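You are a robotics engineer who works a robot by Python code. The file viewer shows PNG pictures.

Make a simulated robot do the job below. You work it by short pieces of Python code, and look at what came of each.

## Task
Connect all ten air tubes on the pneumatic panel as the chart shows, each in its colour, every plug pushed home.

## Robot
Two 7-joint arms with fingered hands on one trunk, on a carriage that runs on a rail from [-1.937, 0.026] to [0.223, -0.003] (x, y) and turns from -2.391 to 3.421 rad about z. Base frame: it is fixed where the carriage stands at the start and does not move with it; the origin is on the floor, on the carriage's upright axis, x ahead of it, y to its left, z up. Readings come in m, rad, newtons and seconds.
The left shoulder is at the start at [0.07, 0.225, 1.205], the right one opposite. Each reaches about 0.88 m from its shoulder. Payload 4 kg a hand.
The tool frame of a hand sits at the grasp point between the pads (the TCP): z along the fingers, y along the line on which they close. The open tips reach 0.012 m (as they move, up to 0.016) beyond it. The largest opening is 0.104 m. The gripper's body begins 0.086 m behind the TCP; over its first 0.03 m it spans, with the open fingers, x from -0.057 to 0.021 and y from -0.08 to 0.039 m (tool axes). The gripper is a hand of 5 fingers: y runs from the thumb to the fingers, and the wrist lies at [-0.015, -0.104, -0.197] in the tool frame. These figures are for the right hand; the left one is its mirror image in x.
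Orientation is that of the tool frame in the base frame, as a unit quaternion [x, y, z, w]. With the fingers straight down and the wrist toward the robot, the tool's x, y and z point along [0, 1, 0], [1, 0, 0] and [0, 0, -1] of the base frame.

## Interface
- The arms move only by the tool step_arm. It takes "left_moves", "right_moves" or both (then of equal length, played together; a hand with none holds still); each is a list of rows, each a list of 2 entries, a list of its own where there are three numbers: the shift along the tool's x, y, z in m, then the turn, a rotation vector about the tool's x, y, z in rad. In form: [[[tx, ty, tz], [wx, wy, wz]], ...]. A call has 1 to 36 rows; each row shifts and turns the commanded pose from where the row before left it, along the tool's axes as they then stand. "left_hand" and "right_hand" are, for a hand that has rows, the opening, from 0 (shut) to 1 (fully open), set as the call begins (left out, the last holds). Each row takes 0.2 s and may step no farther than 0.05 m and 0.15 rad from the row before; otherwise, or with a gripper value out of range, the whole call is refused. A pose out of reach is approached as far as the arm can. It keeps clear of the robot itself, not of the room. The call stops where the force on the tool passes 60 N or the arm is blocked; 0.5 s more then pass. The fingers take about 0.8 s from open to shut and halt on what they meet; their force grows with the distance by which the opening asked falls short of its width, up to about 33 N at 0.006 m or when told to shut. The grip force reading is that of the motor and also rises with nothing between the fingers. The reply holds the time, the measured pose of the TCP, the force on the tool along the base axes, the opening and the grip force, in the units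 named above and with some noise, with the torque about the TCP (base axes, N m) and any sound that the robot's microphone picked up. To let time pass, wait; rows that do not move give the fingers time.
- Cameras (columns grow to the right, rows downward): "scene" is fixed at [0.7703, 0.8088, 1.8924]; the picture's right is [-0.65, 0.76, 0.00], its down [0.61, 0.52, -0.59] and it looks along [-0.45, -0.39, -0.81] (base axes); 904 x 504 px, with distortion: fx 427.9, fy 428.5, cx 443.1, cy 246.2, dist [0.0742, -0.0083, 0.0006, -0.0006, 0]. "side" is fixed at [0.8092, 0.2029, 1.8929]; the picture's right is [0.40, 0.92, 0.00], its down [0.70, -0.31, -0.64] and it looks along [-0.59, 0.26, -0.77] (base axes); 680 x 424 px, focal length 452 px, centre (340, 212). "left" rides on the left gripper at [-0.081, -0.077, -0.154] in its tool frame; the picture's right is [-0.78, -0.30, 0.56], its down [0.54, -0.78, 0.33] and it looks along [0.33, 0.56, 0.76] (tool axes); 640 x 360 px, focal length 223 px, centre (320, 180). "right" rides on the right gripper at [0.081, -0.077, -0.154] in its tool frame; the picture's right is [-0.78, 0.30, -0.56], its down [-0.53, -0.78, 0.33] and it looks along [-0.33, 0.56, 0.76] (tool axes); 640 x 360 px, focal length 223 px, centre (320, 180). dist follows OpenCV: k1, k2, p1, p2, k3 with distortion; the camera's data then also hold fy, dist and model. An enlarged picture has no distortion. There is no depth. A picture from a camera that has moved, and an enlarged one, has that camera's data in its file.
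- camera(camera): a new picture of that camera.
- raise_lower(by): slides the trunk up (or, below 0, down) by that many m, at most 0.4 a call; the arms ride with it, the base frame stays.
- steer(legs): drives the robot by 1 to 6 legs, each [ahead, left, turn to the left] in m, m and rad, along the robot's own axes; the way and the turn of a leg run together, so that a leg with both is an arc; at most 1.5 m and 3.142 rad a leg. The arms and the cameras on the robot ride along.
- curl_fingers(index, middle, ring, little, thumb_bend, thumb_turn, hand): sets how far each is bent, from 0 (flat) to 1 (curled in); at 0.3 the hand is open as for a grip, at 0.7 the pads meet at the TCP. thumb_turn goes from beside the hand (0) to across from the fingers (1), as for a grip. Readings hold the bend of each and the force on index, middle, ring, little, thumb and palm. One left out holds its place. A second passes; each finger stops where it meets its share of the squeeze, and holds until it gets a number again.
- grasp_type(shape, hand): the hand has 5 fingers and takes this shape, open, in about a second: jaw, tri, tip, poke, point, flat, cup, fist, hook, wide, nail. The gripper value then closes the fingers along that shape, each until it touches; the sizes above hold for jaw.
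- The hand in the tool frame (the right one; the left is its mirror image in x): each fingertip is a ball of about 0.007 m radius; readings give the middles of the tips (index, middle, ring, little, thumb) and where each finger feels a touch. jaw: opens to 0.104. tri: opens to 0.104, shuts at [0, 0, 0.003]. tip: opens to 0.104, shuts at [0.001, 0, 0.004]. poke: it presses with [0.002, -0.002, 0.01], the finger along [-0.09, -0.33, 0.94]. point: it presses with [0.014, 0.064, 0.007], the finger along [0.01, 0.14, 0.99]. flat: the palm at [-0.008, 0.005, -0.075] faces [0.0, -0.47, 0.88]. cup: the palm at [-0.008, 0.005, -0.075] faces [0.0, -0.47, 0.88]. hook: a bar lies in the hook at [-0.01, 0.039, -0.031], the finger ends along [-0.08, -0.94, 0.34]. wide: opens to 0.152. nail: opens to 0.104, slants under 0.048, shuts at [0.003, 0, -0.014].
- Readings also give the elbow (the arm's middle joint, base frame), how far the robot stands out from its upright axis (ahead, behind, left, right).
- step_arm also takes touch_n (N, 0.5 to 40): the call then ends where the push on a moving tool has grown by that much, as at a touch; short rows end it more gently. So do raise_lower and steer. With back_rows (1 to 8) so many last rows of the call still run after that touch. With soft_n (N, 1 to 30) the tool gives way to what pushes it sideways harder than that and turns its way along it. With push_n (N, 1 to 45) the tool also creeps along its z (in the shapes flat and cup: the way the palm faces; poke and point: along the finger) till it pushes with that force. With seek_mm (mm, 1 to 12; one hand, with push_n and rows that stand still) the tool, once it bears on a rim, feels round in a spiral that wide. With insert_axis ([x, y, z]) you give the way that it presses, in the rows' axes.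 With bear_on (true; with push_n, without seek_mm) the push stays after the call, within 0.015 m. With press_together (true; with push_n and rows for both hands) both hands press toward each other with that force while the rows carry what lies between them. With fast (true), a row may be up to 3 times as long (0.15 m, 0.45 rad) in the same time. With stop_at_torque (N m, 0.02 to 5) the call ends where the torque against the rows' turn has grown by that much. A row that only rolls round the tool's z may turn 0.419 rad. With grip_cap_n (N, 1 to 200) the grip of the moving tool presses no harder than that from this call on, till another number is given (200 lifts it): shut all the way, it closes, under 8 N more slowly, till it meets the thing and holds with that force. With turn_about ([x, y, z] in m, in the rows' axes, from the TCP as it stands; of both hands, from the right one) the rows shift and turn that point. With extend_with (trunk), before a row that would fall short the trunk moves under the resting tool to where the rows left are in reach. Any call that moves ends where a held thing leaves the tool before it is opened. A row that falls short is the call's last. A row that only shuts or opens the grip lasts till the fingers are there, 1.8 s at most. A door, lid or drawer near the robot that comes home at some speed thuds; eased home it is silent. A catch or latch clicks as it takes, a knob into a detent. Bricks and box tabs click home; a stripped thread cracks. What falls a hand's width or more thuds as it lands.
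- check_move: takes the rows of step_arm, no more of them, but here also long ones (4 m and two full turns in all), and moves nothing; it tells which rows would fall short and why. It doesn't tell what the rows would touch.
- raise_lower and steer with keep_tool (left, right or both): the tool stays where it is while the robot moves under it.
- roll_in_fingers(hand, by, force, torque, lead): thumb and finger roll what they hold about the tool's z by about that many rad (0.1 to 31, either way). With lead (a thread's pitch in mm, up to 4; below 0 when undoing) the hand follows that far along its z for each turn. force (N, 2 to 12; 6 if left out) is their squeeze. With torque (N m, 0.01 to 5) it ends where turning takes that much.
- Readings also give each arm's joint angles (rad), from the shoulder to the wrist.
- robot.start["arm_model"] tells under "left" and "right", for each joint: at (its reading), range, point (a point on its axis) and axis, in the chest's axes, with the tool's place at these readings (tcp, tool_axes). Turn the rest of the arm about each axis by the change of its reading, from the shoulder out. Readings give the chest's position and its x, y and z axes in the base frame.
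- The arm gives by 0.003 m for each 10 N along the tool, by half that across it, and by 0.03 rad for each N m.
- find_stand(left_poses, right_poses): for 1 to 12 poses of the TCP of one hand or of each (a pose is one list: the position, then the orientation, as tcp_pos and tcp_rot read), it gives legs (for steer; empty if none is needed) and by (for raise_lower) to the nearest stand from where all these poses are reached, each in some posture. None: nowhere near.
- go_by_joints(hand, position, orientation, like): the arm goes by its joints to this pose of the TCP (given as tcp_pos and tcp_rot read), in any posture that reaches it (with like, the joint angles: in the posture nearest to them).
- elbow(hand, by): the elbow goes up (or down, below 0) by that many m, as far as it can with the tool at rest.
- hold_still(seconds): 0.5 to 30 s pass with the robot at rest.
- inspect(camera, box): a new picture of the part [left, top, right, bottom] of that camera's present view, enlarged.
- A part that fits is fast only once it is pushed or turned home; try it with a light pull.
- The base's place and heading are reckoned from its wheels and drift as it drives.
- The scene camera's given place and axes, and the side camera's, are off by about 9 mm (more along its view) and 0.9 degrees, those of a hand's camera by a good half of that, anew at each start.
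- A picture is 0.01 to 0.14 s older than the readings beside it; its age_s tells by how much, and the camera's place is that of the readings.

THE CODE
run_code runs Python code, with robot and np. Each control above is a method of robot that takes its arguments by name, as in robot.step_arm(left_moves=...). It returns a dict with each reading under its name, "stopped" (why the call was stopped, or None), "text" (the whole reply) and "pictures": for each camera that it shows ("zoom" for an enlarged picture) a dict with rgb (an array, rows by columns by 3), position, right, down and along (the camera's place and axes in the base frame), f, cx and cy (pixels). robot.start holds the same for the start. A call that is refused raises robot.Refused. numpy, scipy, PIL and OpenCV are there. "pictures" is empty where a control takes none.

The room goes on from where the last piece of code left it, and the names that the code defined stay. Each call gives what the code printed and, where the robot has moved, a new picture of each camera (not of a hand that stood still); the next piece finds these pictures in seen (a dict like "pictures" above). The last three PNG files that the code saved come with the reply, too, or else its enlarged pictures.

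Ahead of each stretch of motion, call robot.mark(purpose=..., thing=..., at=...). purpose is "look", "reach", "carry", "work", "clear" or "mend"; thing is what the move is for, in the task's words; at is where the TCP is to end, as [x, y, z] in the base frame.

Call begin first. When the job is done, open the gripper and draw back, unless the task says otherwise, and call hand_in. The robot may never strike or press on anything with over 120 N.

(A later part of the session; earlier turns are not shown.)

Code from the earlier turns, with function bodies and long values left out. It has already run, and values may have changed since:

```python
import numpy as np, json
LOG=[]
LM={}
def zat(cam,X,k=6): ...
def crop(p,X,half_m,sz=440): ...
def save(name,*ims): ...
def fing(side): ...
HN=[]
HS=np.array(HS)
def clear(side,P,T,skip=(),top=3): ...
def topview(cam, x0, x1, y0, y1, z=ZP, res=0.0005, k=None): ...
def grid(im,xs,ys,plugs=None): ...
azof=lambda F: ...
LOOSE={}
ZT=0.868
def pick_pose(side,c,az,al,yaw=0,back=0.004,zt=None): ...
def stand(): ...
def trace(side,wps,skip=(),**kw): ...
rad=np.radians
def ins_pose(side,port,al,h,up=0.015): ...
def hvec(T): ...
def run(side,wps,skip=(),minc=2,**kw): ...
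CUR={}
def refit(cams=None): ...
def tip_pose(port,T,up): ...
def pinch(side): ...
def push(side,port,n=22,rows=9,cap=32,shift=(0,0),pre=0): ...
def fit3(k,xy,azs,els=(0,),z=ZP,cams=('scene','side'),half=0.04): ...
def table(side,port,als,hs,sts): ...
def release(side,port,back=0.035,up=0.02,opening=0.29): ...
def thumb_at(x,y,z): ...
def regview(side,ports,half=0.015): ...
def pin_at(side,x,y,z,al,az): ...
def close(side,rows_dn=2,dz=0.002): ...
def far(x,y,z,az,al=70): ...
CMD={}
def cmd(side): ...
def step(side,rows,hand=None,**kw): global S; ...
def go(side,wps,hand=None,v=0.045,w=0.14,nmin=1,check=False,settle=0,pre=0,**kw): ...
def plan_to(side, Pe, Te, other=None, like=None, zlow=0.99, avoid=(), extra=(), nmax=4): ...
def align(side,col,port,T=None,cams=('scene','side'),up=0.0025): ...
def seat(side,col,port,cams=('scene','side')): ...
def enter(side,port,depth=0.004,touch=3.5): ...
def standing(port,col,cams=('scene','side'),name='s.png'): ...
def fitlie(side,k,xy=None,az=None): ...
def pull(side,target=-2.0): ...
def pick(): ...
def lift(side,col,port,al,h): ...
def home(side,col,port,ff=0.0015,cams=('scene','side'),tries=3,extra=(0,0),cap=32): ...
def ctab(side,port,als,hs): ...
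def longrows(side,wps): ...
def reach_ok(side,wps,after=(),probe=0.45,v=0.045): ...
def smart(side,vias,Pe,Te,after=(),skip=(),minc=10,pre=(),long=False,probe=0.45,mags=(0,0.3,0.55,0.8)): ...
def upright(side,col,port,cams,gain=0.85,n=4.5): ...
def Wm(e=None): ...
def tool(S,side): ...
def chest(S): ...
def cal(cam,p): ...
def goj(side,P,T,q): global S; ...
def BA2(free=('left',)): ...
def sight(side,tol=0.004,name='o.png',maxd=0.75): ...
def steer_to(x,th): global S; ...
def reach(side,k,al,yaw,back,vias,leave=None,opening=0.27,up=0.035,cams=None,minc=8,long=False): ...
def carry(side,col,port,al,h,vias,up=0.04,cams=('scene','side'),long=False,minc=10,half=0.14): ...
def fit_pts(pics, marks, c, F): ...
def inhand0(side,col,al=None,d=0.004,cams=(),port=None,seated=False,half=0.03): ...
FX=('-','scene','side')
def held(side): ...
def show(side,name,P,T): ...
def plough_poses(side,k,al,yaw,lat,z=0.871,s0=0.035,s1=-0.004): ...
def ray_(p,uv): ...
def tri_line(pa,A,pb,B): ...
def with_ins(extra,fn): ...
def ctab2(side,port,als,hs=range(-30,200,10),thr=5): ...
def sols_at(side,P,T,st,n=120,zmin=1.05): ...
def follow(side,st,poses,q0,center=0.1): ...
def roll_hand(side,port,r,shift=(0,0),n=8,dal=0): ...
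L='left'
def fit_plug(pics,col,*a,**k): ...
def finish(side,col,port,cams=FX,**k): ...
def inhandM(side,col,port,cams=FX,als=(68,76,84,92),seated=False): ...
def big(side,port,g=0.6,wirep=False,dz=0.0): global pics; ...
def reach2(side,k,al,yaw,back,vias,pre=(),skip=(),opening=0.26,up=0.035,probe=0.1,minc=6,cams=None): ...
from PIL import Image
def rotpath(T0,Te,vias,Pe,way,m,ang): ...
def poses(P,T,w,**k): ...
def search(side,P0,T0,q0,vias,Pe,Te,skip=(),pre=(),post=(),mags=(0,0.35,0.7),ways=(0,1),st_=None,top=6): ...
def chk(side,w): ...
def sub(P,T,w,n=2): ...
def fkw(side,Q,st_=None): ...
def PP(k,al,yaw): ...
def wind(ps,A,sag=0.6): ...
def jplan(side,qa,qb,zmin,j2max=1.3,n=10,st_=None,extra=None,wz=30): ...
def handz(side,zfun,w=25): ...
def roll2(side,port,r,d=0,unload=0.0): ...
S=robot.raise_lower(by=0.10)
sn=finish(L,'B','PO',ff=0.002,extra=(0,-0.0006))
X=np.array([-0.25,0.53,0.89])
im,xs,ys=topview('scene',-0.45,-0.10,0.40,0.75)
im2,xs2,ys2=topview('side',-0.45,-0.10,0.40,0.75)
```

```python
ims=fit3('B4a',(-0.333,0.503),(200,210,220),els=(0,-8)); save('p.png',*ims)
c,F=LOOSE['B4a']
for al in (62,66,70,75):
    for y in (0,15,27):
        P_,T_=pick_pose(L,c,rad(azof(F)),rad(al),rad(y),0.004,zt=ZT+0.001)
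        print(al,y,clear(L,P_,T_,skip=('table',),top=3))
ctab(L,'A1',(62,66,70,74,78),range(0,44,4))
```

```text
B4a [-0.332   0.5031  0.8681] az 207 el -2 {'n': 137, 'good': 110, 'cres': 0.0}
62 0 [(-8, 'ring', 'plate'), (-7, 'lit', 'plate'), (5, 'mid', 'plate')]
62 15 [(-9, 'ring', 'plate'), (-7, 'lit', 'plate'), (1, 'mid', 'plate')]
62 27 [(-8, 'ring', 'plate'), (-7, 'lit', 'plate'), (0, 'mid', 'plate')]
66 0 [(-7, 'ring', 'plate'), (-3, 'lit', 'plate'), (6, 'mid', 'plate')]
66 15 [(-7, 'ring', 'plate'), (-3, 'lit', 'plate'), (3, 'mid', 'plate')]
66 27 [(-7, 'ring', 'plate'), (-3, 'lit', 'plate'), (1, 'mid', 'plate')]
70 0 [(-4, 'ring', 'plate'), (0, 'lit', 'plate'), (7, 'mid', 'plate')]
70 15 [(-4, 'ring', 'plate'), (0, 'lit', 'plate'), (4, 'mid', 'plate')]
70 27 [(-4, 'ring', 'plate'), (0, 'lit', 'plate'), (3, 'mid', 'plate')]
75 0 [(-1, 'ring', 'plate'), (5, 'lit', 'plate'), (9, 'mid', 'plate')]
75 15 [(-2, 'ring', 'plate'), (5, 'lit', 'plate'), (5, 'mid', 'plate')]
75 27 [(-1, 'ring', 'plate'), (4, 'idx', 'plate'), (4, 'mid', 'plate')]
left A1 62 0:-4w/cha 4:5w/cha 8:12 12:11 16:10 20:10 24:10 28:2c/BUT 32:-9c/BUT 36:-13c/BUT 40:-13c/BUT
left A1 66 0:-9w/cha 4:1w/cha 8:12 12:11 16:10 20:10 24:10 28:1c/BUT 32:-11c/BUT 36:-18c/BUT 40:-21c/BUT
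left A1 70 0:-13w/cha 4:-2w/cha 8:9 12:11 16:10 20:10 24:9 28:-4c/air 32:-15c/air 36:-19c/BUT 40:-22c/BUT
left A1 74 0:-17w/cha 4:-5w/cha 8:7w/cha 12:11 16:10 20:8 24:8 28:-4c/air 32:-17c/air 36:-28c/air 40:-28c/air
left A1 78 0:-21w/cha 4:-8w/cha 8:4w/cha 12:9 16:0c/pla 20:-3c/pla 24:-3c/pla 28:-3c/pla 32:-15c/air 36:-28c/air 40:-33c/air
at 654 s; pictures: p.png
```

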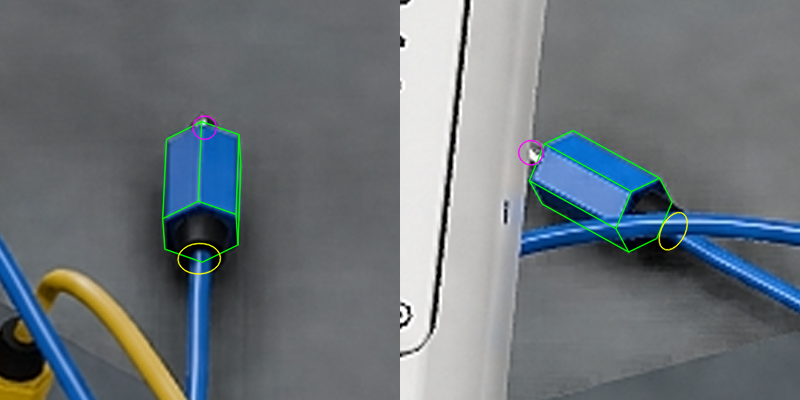

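```python
for al in (66,72,76,80):
    print(al,[(y,)+clear(L,*pick_pose(L,c,rad(azof(F)),rad(al),rad(y),0.004,zt=ZT+0.001),skip=('table',),top=1)[0][:2] for y in (-45,-35,-27,-15,0,15,27,40,50)])
print(HS[[i for i,n in enumerate(HN) if n in('ring','lit','mid')]].round(3))
```

```text
66 [(-45, -3, 'lit'), (-35, -3, 'lit'), (-27, -3, 'lit'), (-15, -3, 'ring'), (0, -7, 'ring'), (15, -7, 'ring'), (27, -7, 'ring'), (40, -4, 'ring'), (50, 0, 'ring')]
72 [(-45, 2, 'lit'), (-35, 2, 'lit'), (-27, 2, 'lit'), (-15, -1, 'ring'), (0, -3, 'ring'), (15, -3, 'ring'), (27, -3, 'ring'), (40, -2, 'ring'), (50, 1, 'idx')]
76 [(-45, 6, 'lit'), (-35, 6, 'lit'), (-27, 5, 'ring'), (-15, 1, 'ring'), (0, -1, 'ring'), (15, -1, 'ring'), (27, -1, 'ring'), (40, 0, 'ring'), (50, 1, 'idx')]
80 [(-45, 9, 'lit'), (-35, 9, 'lit'), (-27, 7, 'ring'), (-15, 3, 'ring'), (0, 2, 'ring'), (15, 1, 'ring'), (27, 1, 'ring'), (40, 2, 'idx'), (50, 1, 'idx')]
[[-0.009  0.003 -0.031  0.008]
 [-0.01   0.018 -0.03   0.008]
 [-0.01   0.033 -0.03   0.008]
 [-0.026  0.    -0.036  0.008]
 [-0.026  0.014 -0.034  0.008]
 [-0.027  0.028 -0.031  0.008]
 [-0.04  -0.002 -0.044  0.008]
 [-0.041  0.008 -0.043  0.008]
 [-0.043  0.018 -0.042  0.008]]
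at 654 s; pictures: none, as the robot has not moved
```

```python
st=stand(); P,T=tool(S,L); q0=np.array(S['left_joint angles'])
Pp,Tp=pick_pose(L,c,rad(azof(F)),rad(73),rad(-27),0.004,zt=ZT+0.001); Pl=Pp+[0,0,0.024]; print(clear(L,Pp,Tp,('table',),4))
for o in sols_at(L,Pp,Tp,st): print('pick',o[0].round(2),o[1].round(2),round(o[2],2))
Pe,Te=ins_pose(L,'A1',73,14,0.04); Peh=Pe+[-0.004,0.014,0.135]
for o in sols_at(L,Peh,Te,st): print('A1h',o[0].round(2),o[1].round(2),round(o[2],2))
ret=[(P-hvec(T)*0.016+[-0.003,0,0.012],T),(P-hvec(T)*0.028+[-0.006,0,0.05],T),(P-hvec(T)*0.02+[-0.02,0,0.12],T)]
print(trace(L,ret,skip=('PO*',),v=0.022))
```

```text
[(3, 'lit', 'plate'), (4, 'ring', 'plate'), (20, 'mid', 'plate'), (28, 'palm', 'plate')]
pick [ 0.48  1.25 -1.41  1.31 -1.37  1.29  0.78] [-0.39  0.47  1.3 ] 0.72
pick [ 0.29  1.23 -1.14  1.31  1.68 -1.36 -2.35] [-0.4   0.46  1.28] 0.65
pick [ 0.87  0.04  1.96  1.31  1.57  1.44 -0.57] [-0.05  0.41  1.18] 0.44
pick [ 0.83  0.02  1.89  1.31 -1.51 -1.5   2.58] [-0.06  0.4   1.17] 0.42
A1h [ 1.12  1.17 -1.8   0.82  0.1   1.51 -0.4 ] [-0.33  0.52  1.34] 0.5
A1h [ 0.8   1.16 -1.2   0.82 -0.21  1.51 -0.27] [-0.34  0.5   1.31] 0.49
A1h [ 1.37  1.11 -2.31  0.82 -2.75 -1.54  2.61] [-0.31  0.53  1.36] 0.11
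10:palm/GO* 13:palm/GO* 28:palm/GO* 46:palm/GO* 64:cam/LI* 73:cam/LI* 83:cam/LI* 88:cam/LI*
10
at 654 s; pictures: none, as the robot has not moved
```

```python
qa=follow(L,st,ret,q0,center=0)[-1][0]
qb=follow(L,st,[(Pp+[-0.008,0,0.11],Tp)],np.array([0.48,1.25,-1.41,1.31,-1.37,1.29,0.78]),center=0)[0][0]
Q,p,R=jplan(L,qa,qb,lambda p:np.interp(p[:,0],[-0.33,-0.24],[0.96,1.06]),j2max=1.42,n=10,extra=handz(L,lambda X:np.interp(X[...,0],[-0.35,-0.25],[0.95,1.02])))
print(np.c_[Q,p].round(2))
w1=ret+list(zip(p,R))[1:]+[(Pp+[0,0,0.035],Tp)]; ps=poses(P,T,w1); print(len(ps),[clear(L,p_,t_,('PO*',),1)[0] for p_,t_ in ps[::3]])
vc=[([-0.34,0.52,1.0],0.08),([-0.29,0.59,1.15],0.4),([-0.17,0.68,1.23],0.75),([-0.03,0.715,1.20],0.97)]
w2,_=rotpath(Tp,Te,vc,Peh,0,0,0); ps2=poses(Pl,Tp,w2); A=LM['PO']+[0,0,0.06]; print(wind(ps2,A),max(np.linalg.norm(p_-A) for p_,_ in ps2))
print(chk(L,w1+[(Pp-[0,0,0.003],Tp),(Pl,Tp)]+sub(Pl,Tp,w2,2)))
```

```text
[[ 0.74  1.06 -1.71  2.22  2.47  1.23 -2.58  0.05  0.51  1.05]
 [ 0.82  1.29 -1.83  2.2   2.08  0.89 -2.08  0.03  0.51  1.06]
 [ 0.88  1.41 -1.89  2.08  1.56  0.71 -1.46  0.02  0.52  1.06]
 [ 0.95  1.45 -1.92  1.92  1.    0.74 -0.82  0.    0.53  1.06]
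 [ 0.97  1.45 -1.9   1.69  0.5   0.96 -0.29 -0.03  0.53  1.06]
 [ 0.98  1.44 -1.8   1.5   0.11  1.21  0.09 -0.07  0.54  1.06]
 [ 0.97  1.43 -1.68  1.39 -0.22  1.42  0.36 -0.12  0.54  1.06]
 [ 0.94  1.43 -1.55  1.36 -0.52  1.59  0.56 -0.17  0.54  1.06]
 [ 0.88  1.44 -1.43  1.39 -0.8   1.72  0.7  -0.22  0.53  1.06]
 [ 0.74  1.45 -1.38  1.46 -1.07  1.67  0.76 -0.28  0.52  1.01]
 [ 0.56  1.52 -1.36  1.63 -1.34  1.41  0.86 -0.34  0.5   0.96]]
28 [(11, 'palm', 'GO*'), (87, 'cam', 'LI*'), (85, 'cam', 'LI*'), (77, 'cam', 'LO*'), (93, 'cam', 'CO*'), (116, 'thumb', 'B1*'), (113, 'thumb', 'CO*'), (111, 'thumb', 'CO*'), (90, 'lit', 'CO*'), (34, 'ring', 'plate')]
0/7 1/20 6/37 19/56 53/70 113/67 138/52 147/35 148/22 140/23 0.412623779940299
('every row is in reach', 26)
at 654 s; pictures: scene, side
```

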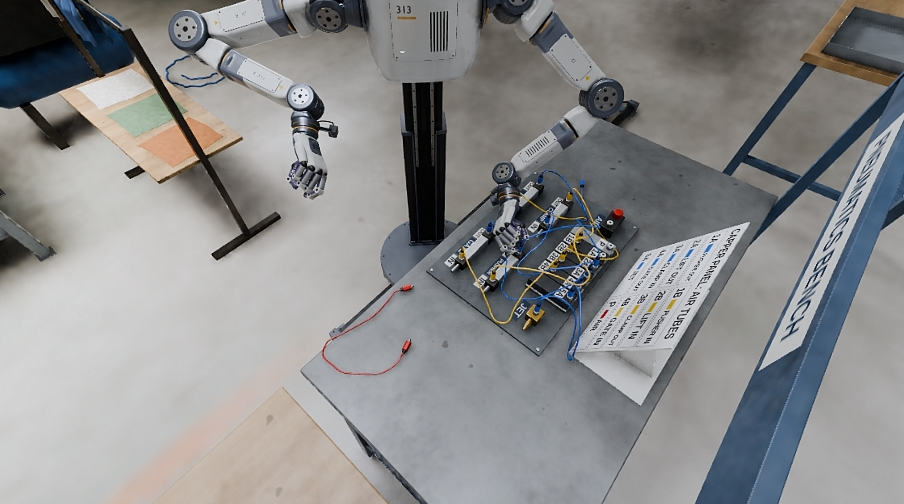

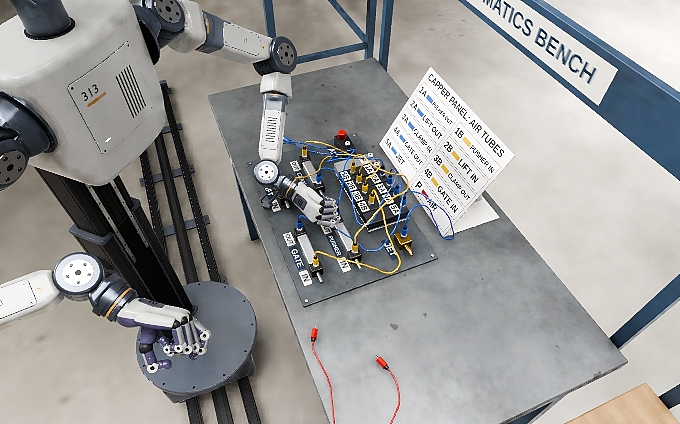

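```python
robot.mark(purpose='clear',thing='plug in port PUSHER OUT',at=ret[1][0].round(3).tolist())
ok=run(L,ret[:2],skip=('PO*',),hand=0.26,pre=2,v=0.022)
if ok:
    w=w1[2:]; w=[(a+[0,0,0.012*(0<i<9)],b) for i,(a,b) in enumerate(w)]
    r=chk(L,w+[(Pp-[0,0,0.003],Tp),(Pl,Tp)]+sub(Pl,Tp,w2,2)); print(r)
    if r[0].startswith('every'):
        robot.mark(purpose='reach',thing='blue air tube plug',at=Pp.round(3).tolist())
        ok=run(L,w,hand=0.26,settle=1); CUR.clear(); CUR.update(side=L,k='B4a',al=73,yaw=-27,back=0.004)
        if ok: refit((L,)); standing('PO','B')
```

```text
10:palm/GO* 14:palm/GO* 30:palm/GO* 39:palm/GO*
go 6 rows; stopped None err mm [-1.6 -2.4 -0.6] deg [ 0.   0.1 -0.1] F [0.3, -0.4, 0.0] open 0.0277 q [ 0.64  0.92 -1.73  2.    2.36  1.23 -2.48] []
('every row is in reach', 24)
61:idx/PO* 87:cam/LI* 92:cam/LI* 93:cam/LI* 95:cam/LI* 96:cam/LO* 89:cam/LO* 88:cam/LO* 92:cam/CO* 90:cam/CO* 106:cam/CO* 113:thumb/B1* 120:thumb/B1* 129:thumb/B1* 127:thumb/CO* 126:thumb/CO* 125:thumb/CO* 125:thumb/CO* 124:thumb/CO* 107:thumb/CO* 92:lit/CO* 90:lit/CO* 81:lit/CO* 55:ring/plate 34:ring/plate
go 26 rows; stopped None err mm [-1.5 -1.3  0.8] deg [ 0.   0.  -0.1] F [0.3, -0.4, -0.7] open 0.0277 q [ 0.9   1.32 -1.91  1.43 -1.25  1.22  0.79] []
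B4a [-0.3322  0.5055  0.8681] moved [-0.2  2.5  0. ] az 210 el -5 {'n': 61, 'good': 56, 'cres': None}
PO centre [-0.1  0.8 12.5] [ 0.01 -0.05 -1.  ] {'n': 146, 'good': 130, 'cres': 0.3}
at 662 s; pictures: scene, left, side, p.png, s.png
```

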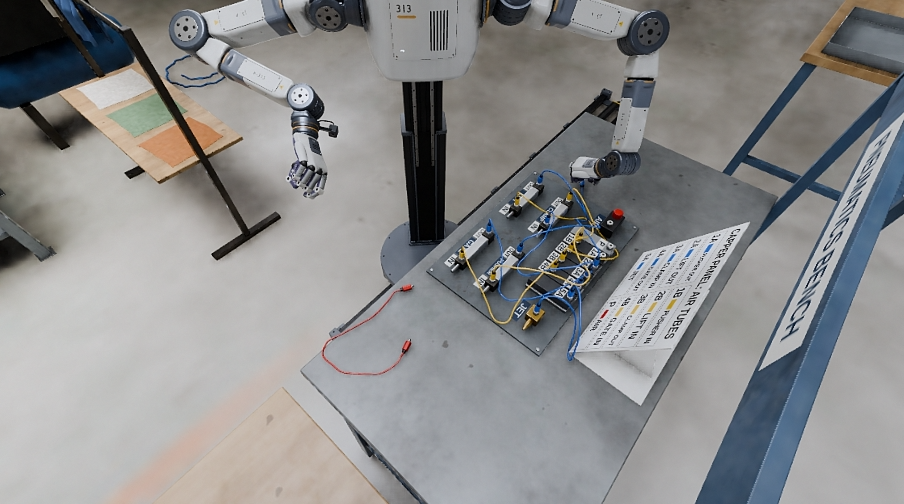

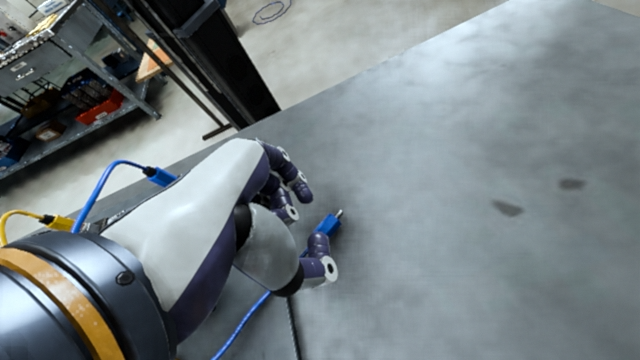

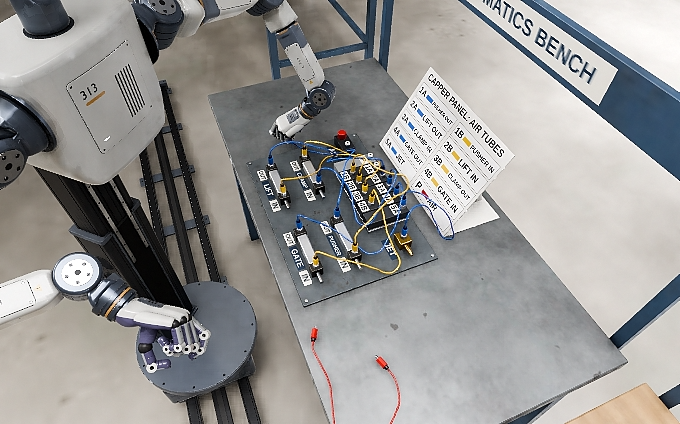

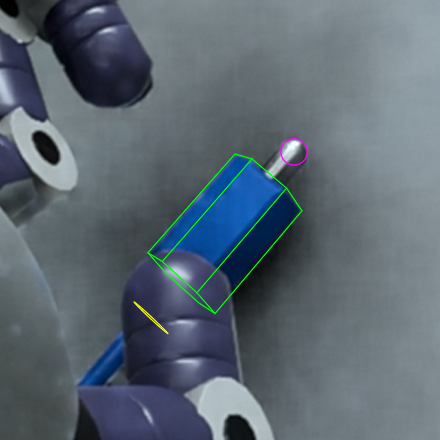

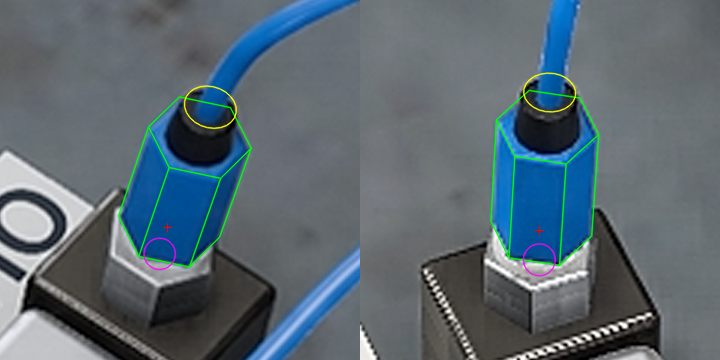

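```python
CUR['yaw']=-28; c,F=LOOSE['B4a']; print(clear(L,*pick_pose(L,c,rad(azof(F)),rad(73),rad(-28),0.004),('table',),3))
ok=pick(); print(ok)
if ok:
    ok=lift(L,'B','A1',73,14); print(ok)
    if ok: inhand0(L,'B',al=78)
```

```text
[(2, 'lit', 'plate'), (3, 'ring', 'plate'), (19, 'mid', 'plate')]
go 4 rows; stopped None err mm [-0.5 -0.5  0. ] deg [-0.1 -0.2 -0.3] F [0.1, 0.0, 0.0] open 0.0277 q [ 0.84  1.24 -1.9   1.3  -1.18  1.18  0.74] []
P [-0.3297  0.507   0.8544] tips [-0.3262  0.486   0.8683 -0.3278  0.5288  0.8696] touch [[-0.3249, 0.4913, 0.8614], None, None, None, [-0.3262, 0.5316, 0.8612]]
[1.4, 0.2, 6.2]
{'opening': 0.0105, 'finger_force': 3.3, 'finger forces': [4.9, 0.0, 0.0, 0.0, 3.7, 0.0], 'bend': [0.74, 0.97, 0.99, 1.0, 0.5, 1.0], 'touch': [[-0.002, 0.0093, -0.0123], None, None, None, [-0.0009, -0.0095, -0.0138]], 'wrist_force': [-1.0, 0.2, 3.4], 'wrist_torque': [-0.02, -0.01, -0.02]} tips [-0.0027, 0.0112, -0.0142] [-0.0026, -0.0154, -0.0153] stopped None
P [-0.3298  0.5071  0.8545] tips [-0.3279  0.496   0.8689 -0.3283  0.5226  0.8699] touch [[-0.3279, 0.4979, 0.8669], None, None, None, [-0.327, 0.5167, 0.868]]
True
{'opening': 0.0094, 'finger_force': 5.1, 'finger forces': [5.8, 0.1, 0.0, 0.0, 5.6, 0.0], 'bend': [0.74, 1.0, 1.0, 1.0, 0.5, 1.0], 'touch': [[-0.0041, 0.0058, -0.0146], None, None, None, [-0.0022, -0.0089, -0.0154]], 'wrist_force': [-0.1, 0.3, -0.1], 'wrist_torque': [-0.02, -0.02, 0.04]} tips [-0.0042, 0.0109, -0.0126] [-0.003, -0.0151, -0.0165] stopped None
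True
alpha 72 a_y 0.14 ahead 5.4 mm ct [-0.0095 -0.0009 -0.0155] axis [-0.98 -0.17 -0.02] {'n': 60, 'good': 37, 'cres': None}
at 667 s; pictures: scene, left, side, p.png
```

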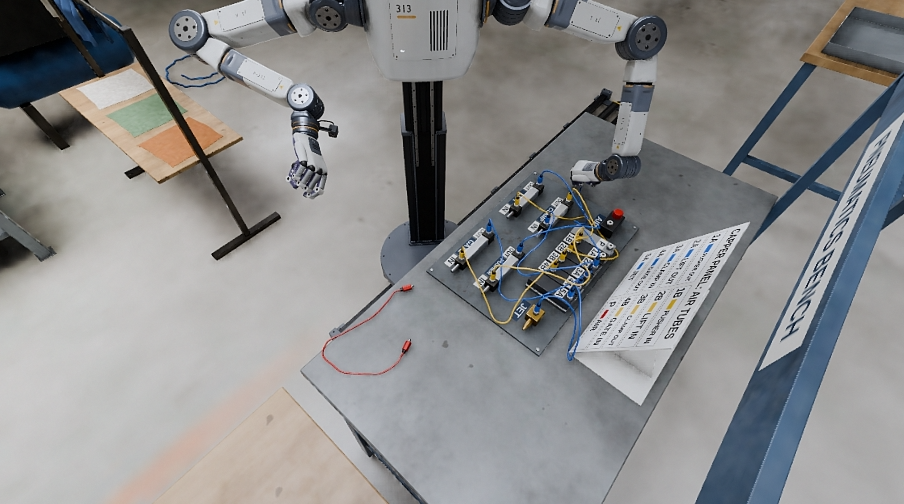

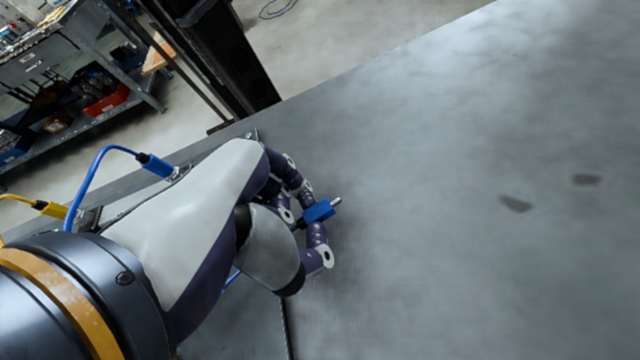

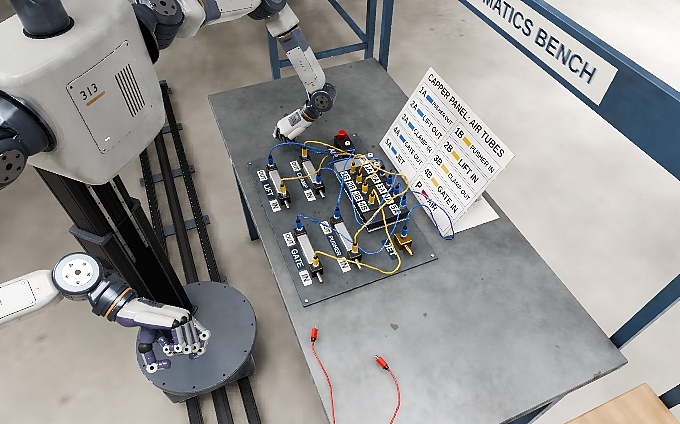

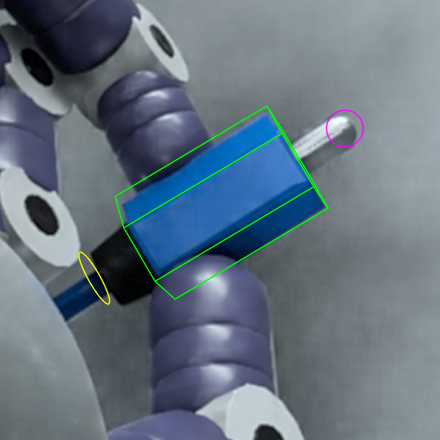

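```python
P,T=cmd(L)
vc=[([-0.335,0.52,0.98],0.08),([-0.28,0.585,1.11],0.38),([-0.17,0.67,1.22],0.75),([-0.03,0.715,1.20],0.97)]
w2,_=rotpath(T,Te,vc,Peh,0,0,0); ok,t=reach_ok(L,w2,probe=0.2); print(t)
if ok:
    go(L,w2[:2],hand=0,grip_cap_n=24); fing(L); print(held(L))
    X=np.array([-0.16,0.58,0.98]); save('t.png',*[crop(zat(k,X,2.2),X,0.22,900) for k in('scene','side')])
```

```text
every row is in reach
go 7 rows; stopped None err mm [ 1.2  2.5 -0.6] deg [0.2 0.1 0.2] F [0.0, -0.3, 0.6] open 0.0072 q [ 1.19  1.76 -1.58  1.57 -0.92  1.54  0.46] []
{'opening': 0.0072, 'finger_force': 11.2, 'finger forces': [14.3, 0.0, 0.0, 0.0, 14.4, 0.0], 'bend': [0.75, 1.0, 1.0, 1.0, 0.5, 1.0], 'touch': [[-0.0052, 0.0066, -0.0142], None, None, None, [-0.0021, -0.0078, -0.0149]], 'wrist_force': [0.0, -0.3, 0.6], 'wrist_torque': [0.01, 0.02, -0.05]} tips [-0.0034, 0.0091, -0.0136] [-0.0026, -0.0134, -0.0149] stopped None
True
at 669 s; pictures: scene, left, side, t.png
```

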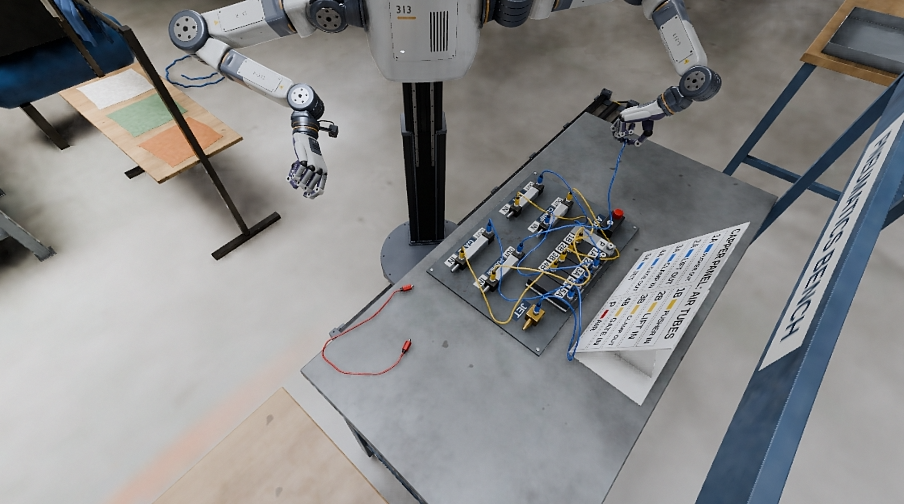

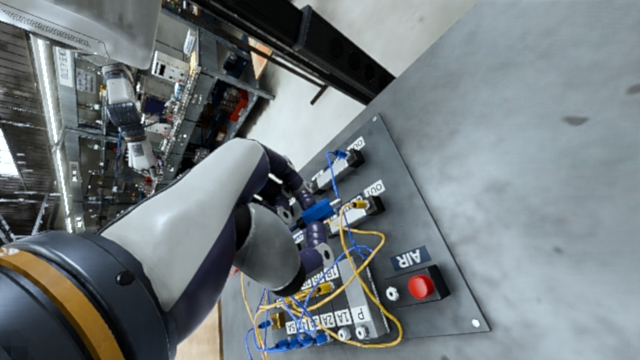

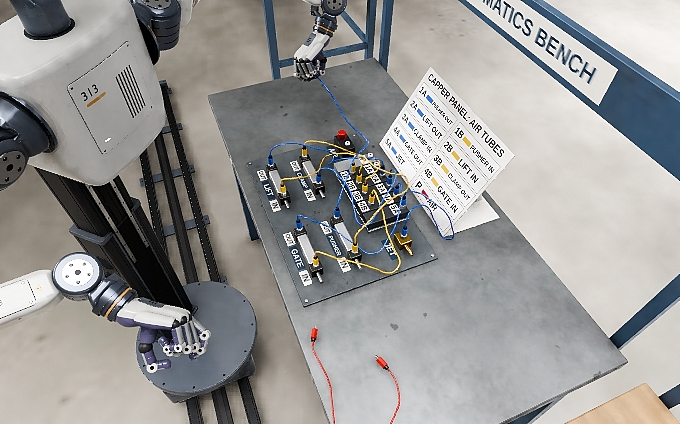

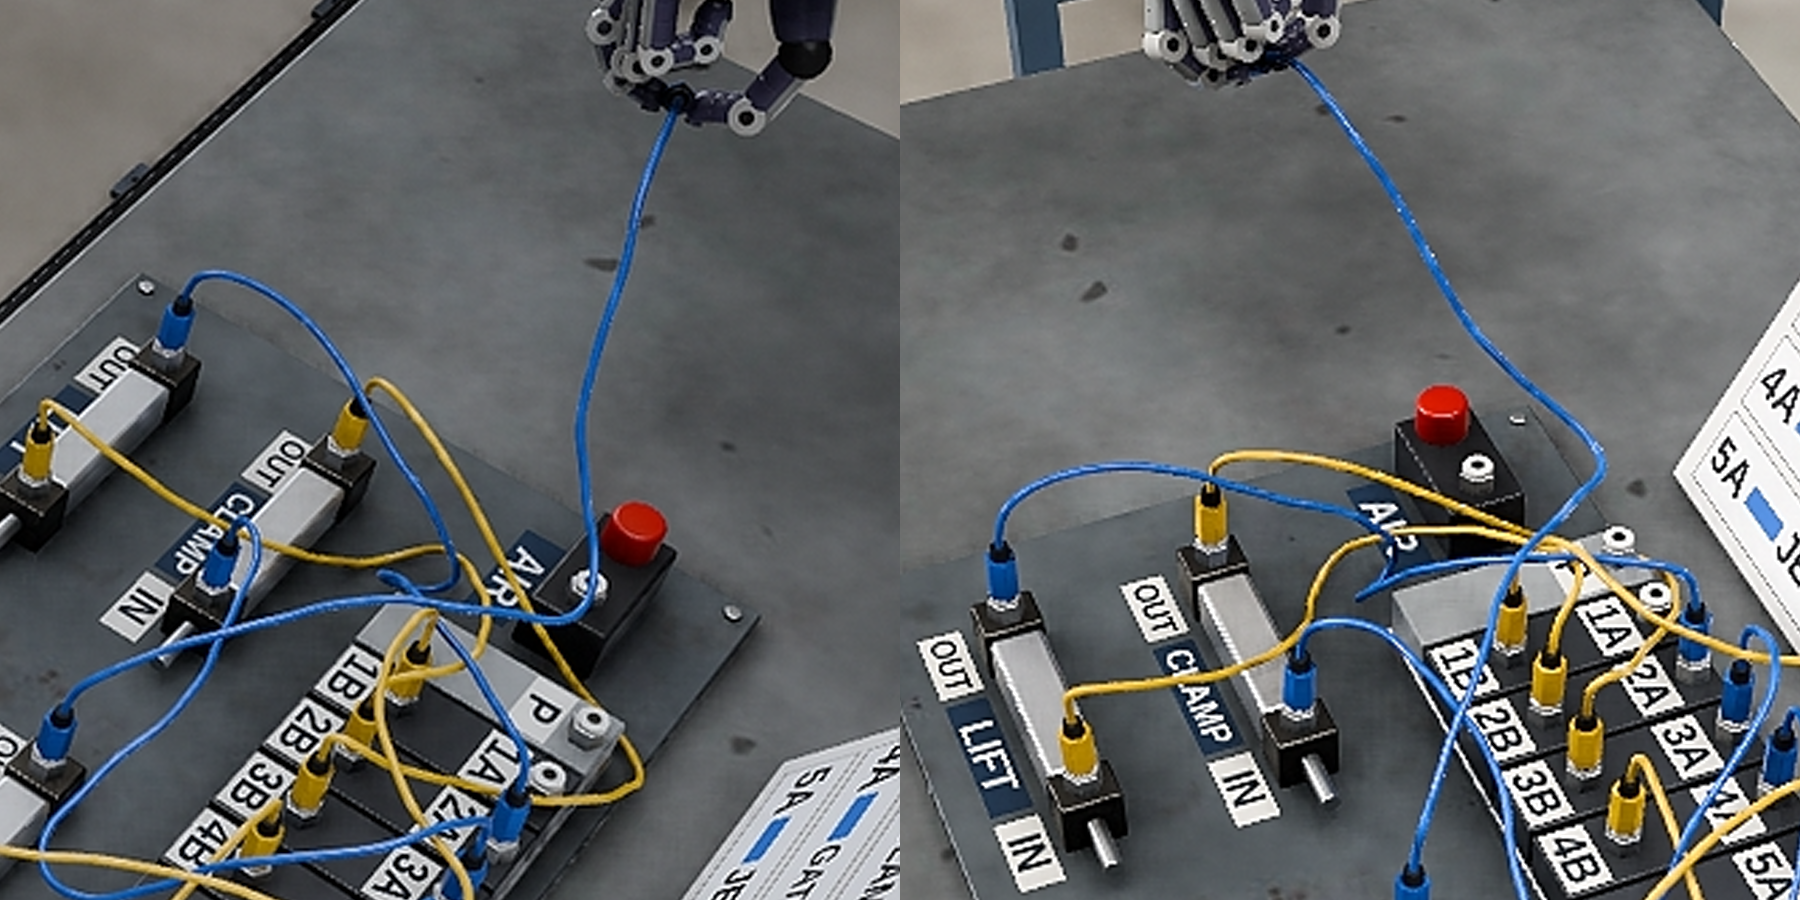

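```python
w=[(np.array([-0.17,0.66,1.22]),w2[2][1]),(np.array([-0.025,0.705,1.23]),w2[3][1]),(Peh,Te)]
ok,t=reach_ok(L,w,probe=0.2); print(t)
if ok:
    go(L,w,hand=0,grip_cap_n=24,settle=1); fing(L); print(held(L))
    X=np.array([-0.03,0.63,1.0]); save('t.png',*[crop(zat(k,X,2.2),X,0.2,900) for k in('scene','side')])
    inhandM(L,'B',None,cams=FX,als=(72,80,88,96))
```

```text
every row is in reach
go 16 rows; stopped None err mm [ 0.6  0.1 -1. ] deg [ 0.2 -0.1  0.2] F [-0.6, -0.1, -1.1] open 0.0074 q [ 1.    1.18 -1.6   0.84  0.01  1.48 -0.37] []
{'opening': 0.0074, 'finger_force': 10.5, 'finger forces': [10.6, 0.1, 0.0, 0.0, 10.6, 0.1], 'bend': [0.75, 1.0, 1.0, 1.0, 0.5, 1.0], 'touch': [[-0.004, 0.0049, -0.0141], None, None, None, [-0.0024, -0.0088, -0.0155]], 'wrist_force': [-0.6, -0.1, -1.1], 'wrist_torque': [0.0, -0.02, 0.03]} tips [-0.0035, 0.0103, -0.0133] [-0.0029, -0.0136, -0.0148] stopped None
True
alpha 76 a_y 0.14 ahead 8.3 mm ct [-0.0113  0.     -0.013 ] axis [-0.01 -0.14 -0.99] {'n': 119, 'good': 58, 'cres': 0.5}
at 674 s; pictures: scene, left, side, t.png, p.png
```

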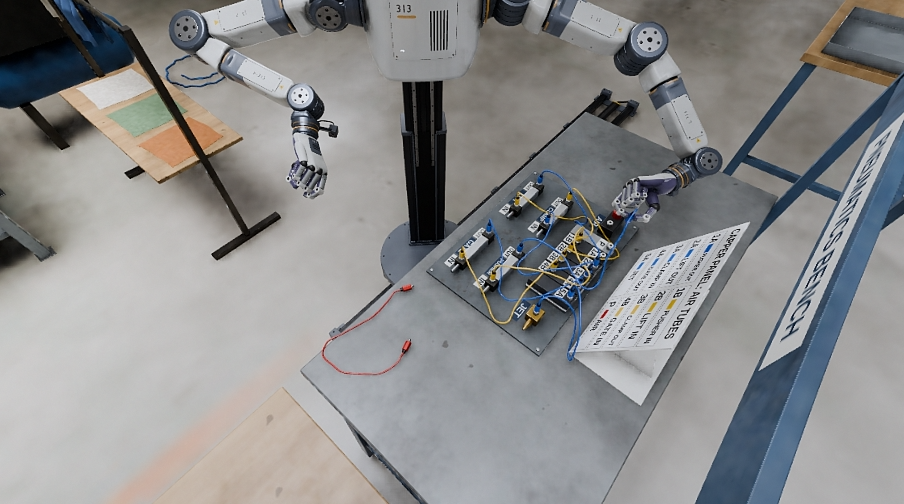

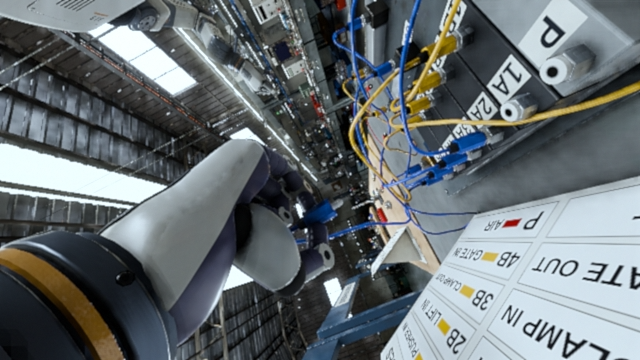

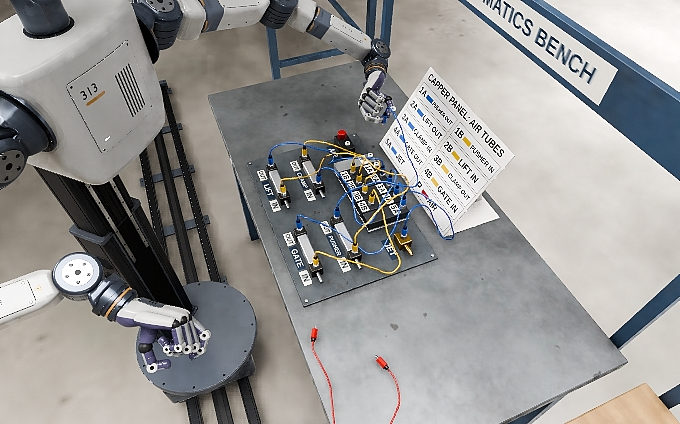

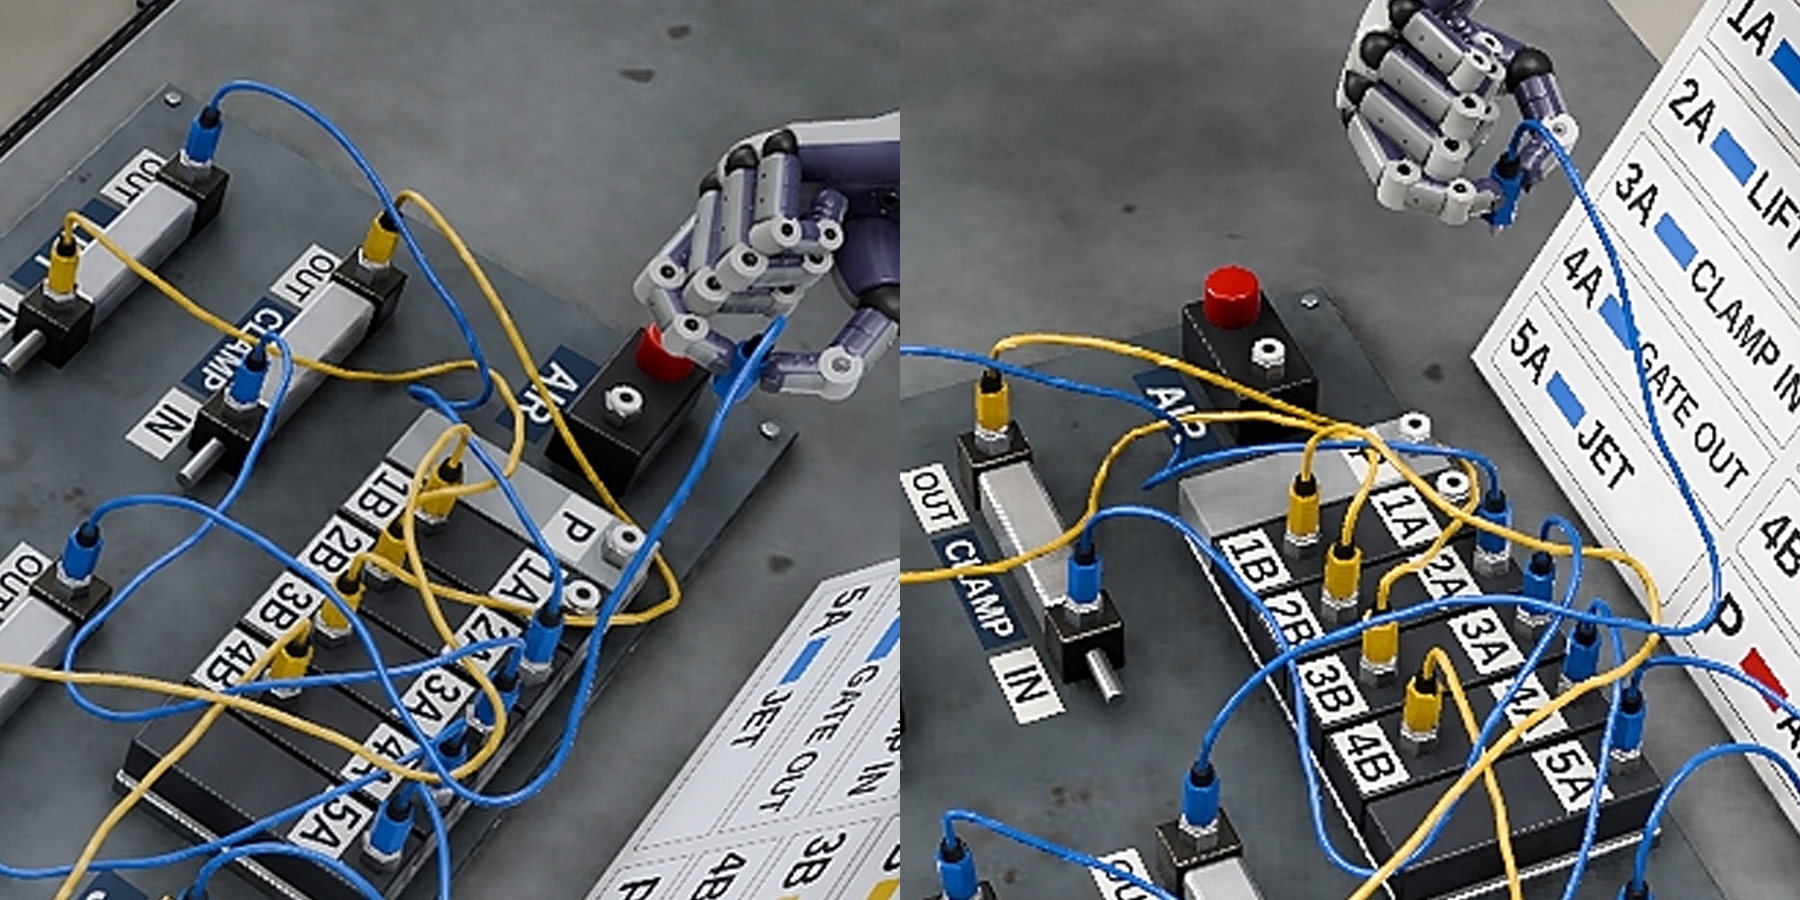

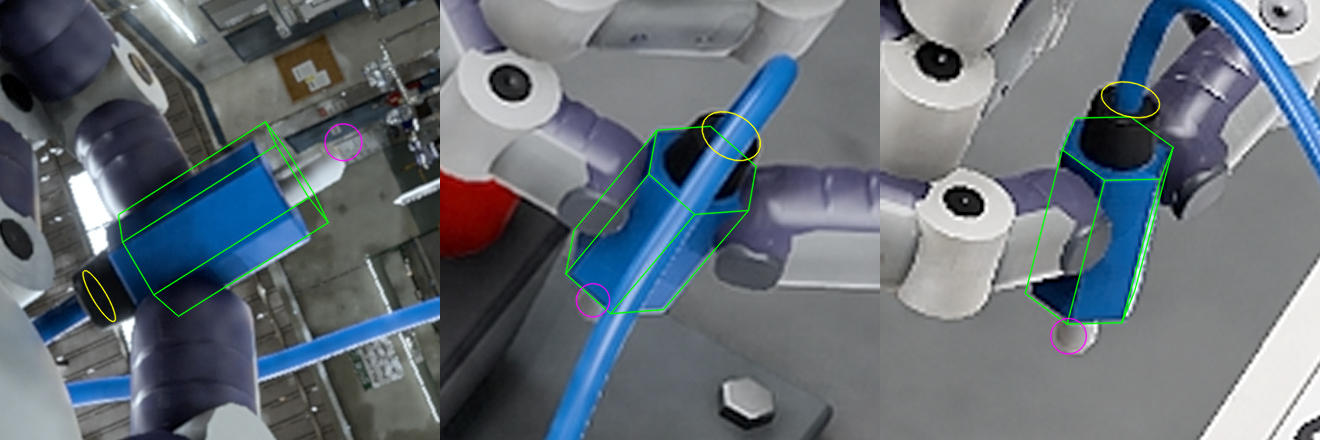

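```python
S=robot.raise_lower(by=-0.10); LOG.append(S); CMD.clear(); print(S['stopped'],S['left_wrist_force'],tool(S,L)[0]-Pe)
if not S['stopped'] and held(L):
    Pq=tip_pose('A1',Te,0.011)[0]; print(Pq-Pe)
    ok=run(L,[(Pq+[-0.002,0.005,0.013],Te),(Pq,Te)],skip=('A1',),v=0.015,settle=1); fing(L)
    X=LM['A1']+[-0.03,-0.015,0.02]; save('t.png',*[crop(zat(k,X,3),X,0.14,700) for k in('scene','side')])
    inhand0(L,'B',cams=FX,port='A1')
```

```text
None [0.5, -0.7, -0.4] [-0.0025  0.0132  0.0338]
[0.0015 0.0041 0.0016]
38:wrist/chart 30:idx/B1* 21:idx/B1* 17:idx/B1*
go 5 rows; stopped None err mm [-0.8  0.8  1.7] deg [-0.1  0.1  0.1] F [-0.3, -0.1, 0.1] open 0.0075 q [ 0.93  1.12 -1.59  0.78  0.03  1.49 -0.42] []
{'opening': 0.0075, 'finger_force': 10.8, 'finger forces': [10.0, 0.1, 0.1, 0.0, 10.0, 0.0], 'bend': [0.75, 1.0, 1.0, 1.0, 0.5, 1.0], 'touch': [[-0.0037, 0.0054, -0.0144], None, None, None, [-0.003, -0.009, -0.015]], 'wrist_force': [-0.3, -0.1, 0.1], 'wrist_torque': [0.01, 0.0, 0.0]} tips [-0.0037, 0.0105, -0.0144] [-0.0029, -0.0136, -0.0148] stopped None
alpha 70 a_y 0.15 ahead 9.7 mm ct [-0.0124  0.0001 -0.0117] axis [ 0.09 -0.13 -0.99] {'n': 87, 'good': 47, 'cres': 0.2}
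   centre [ 0.5  4.2 33.1] tip [ 2.5  1.3 11.4] pinch [ 0.   5.8 42.6]
at 677 s; pictures: scene, right, left, side, t.png, p.png
```

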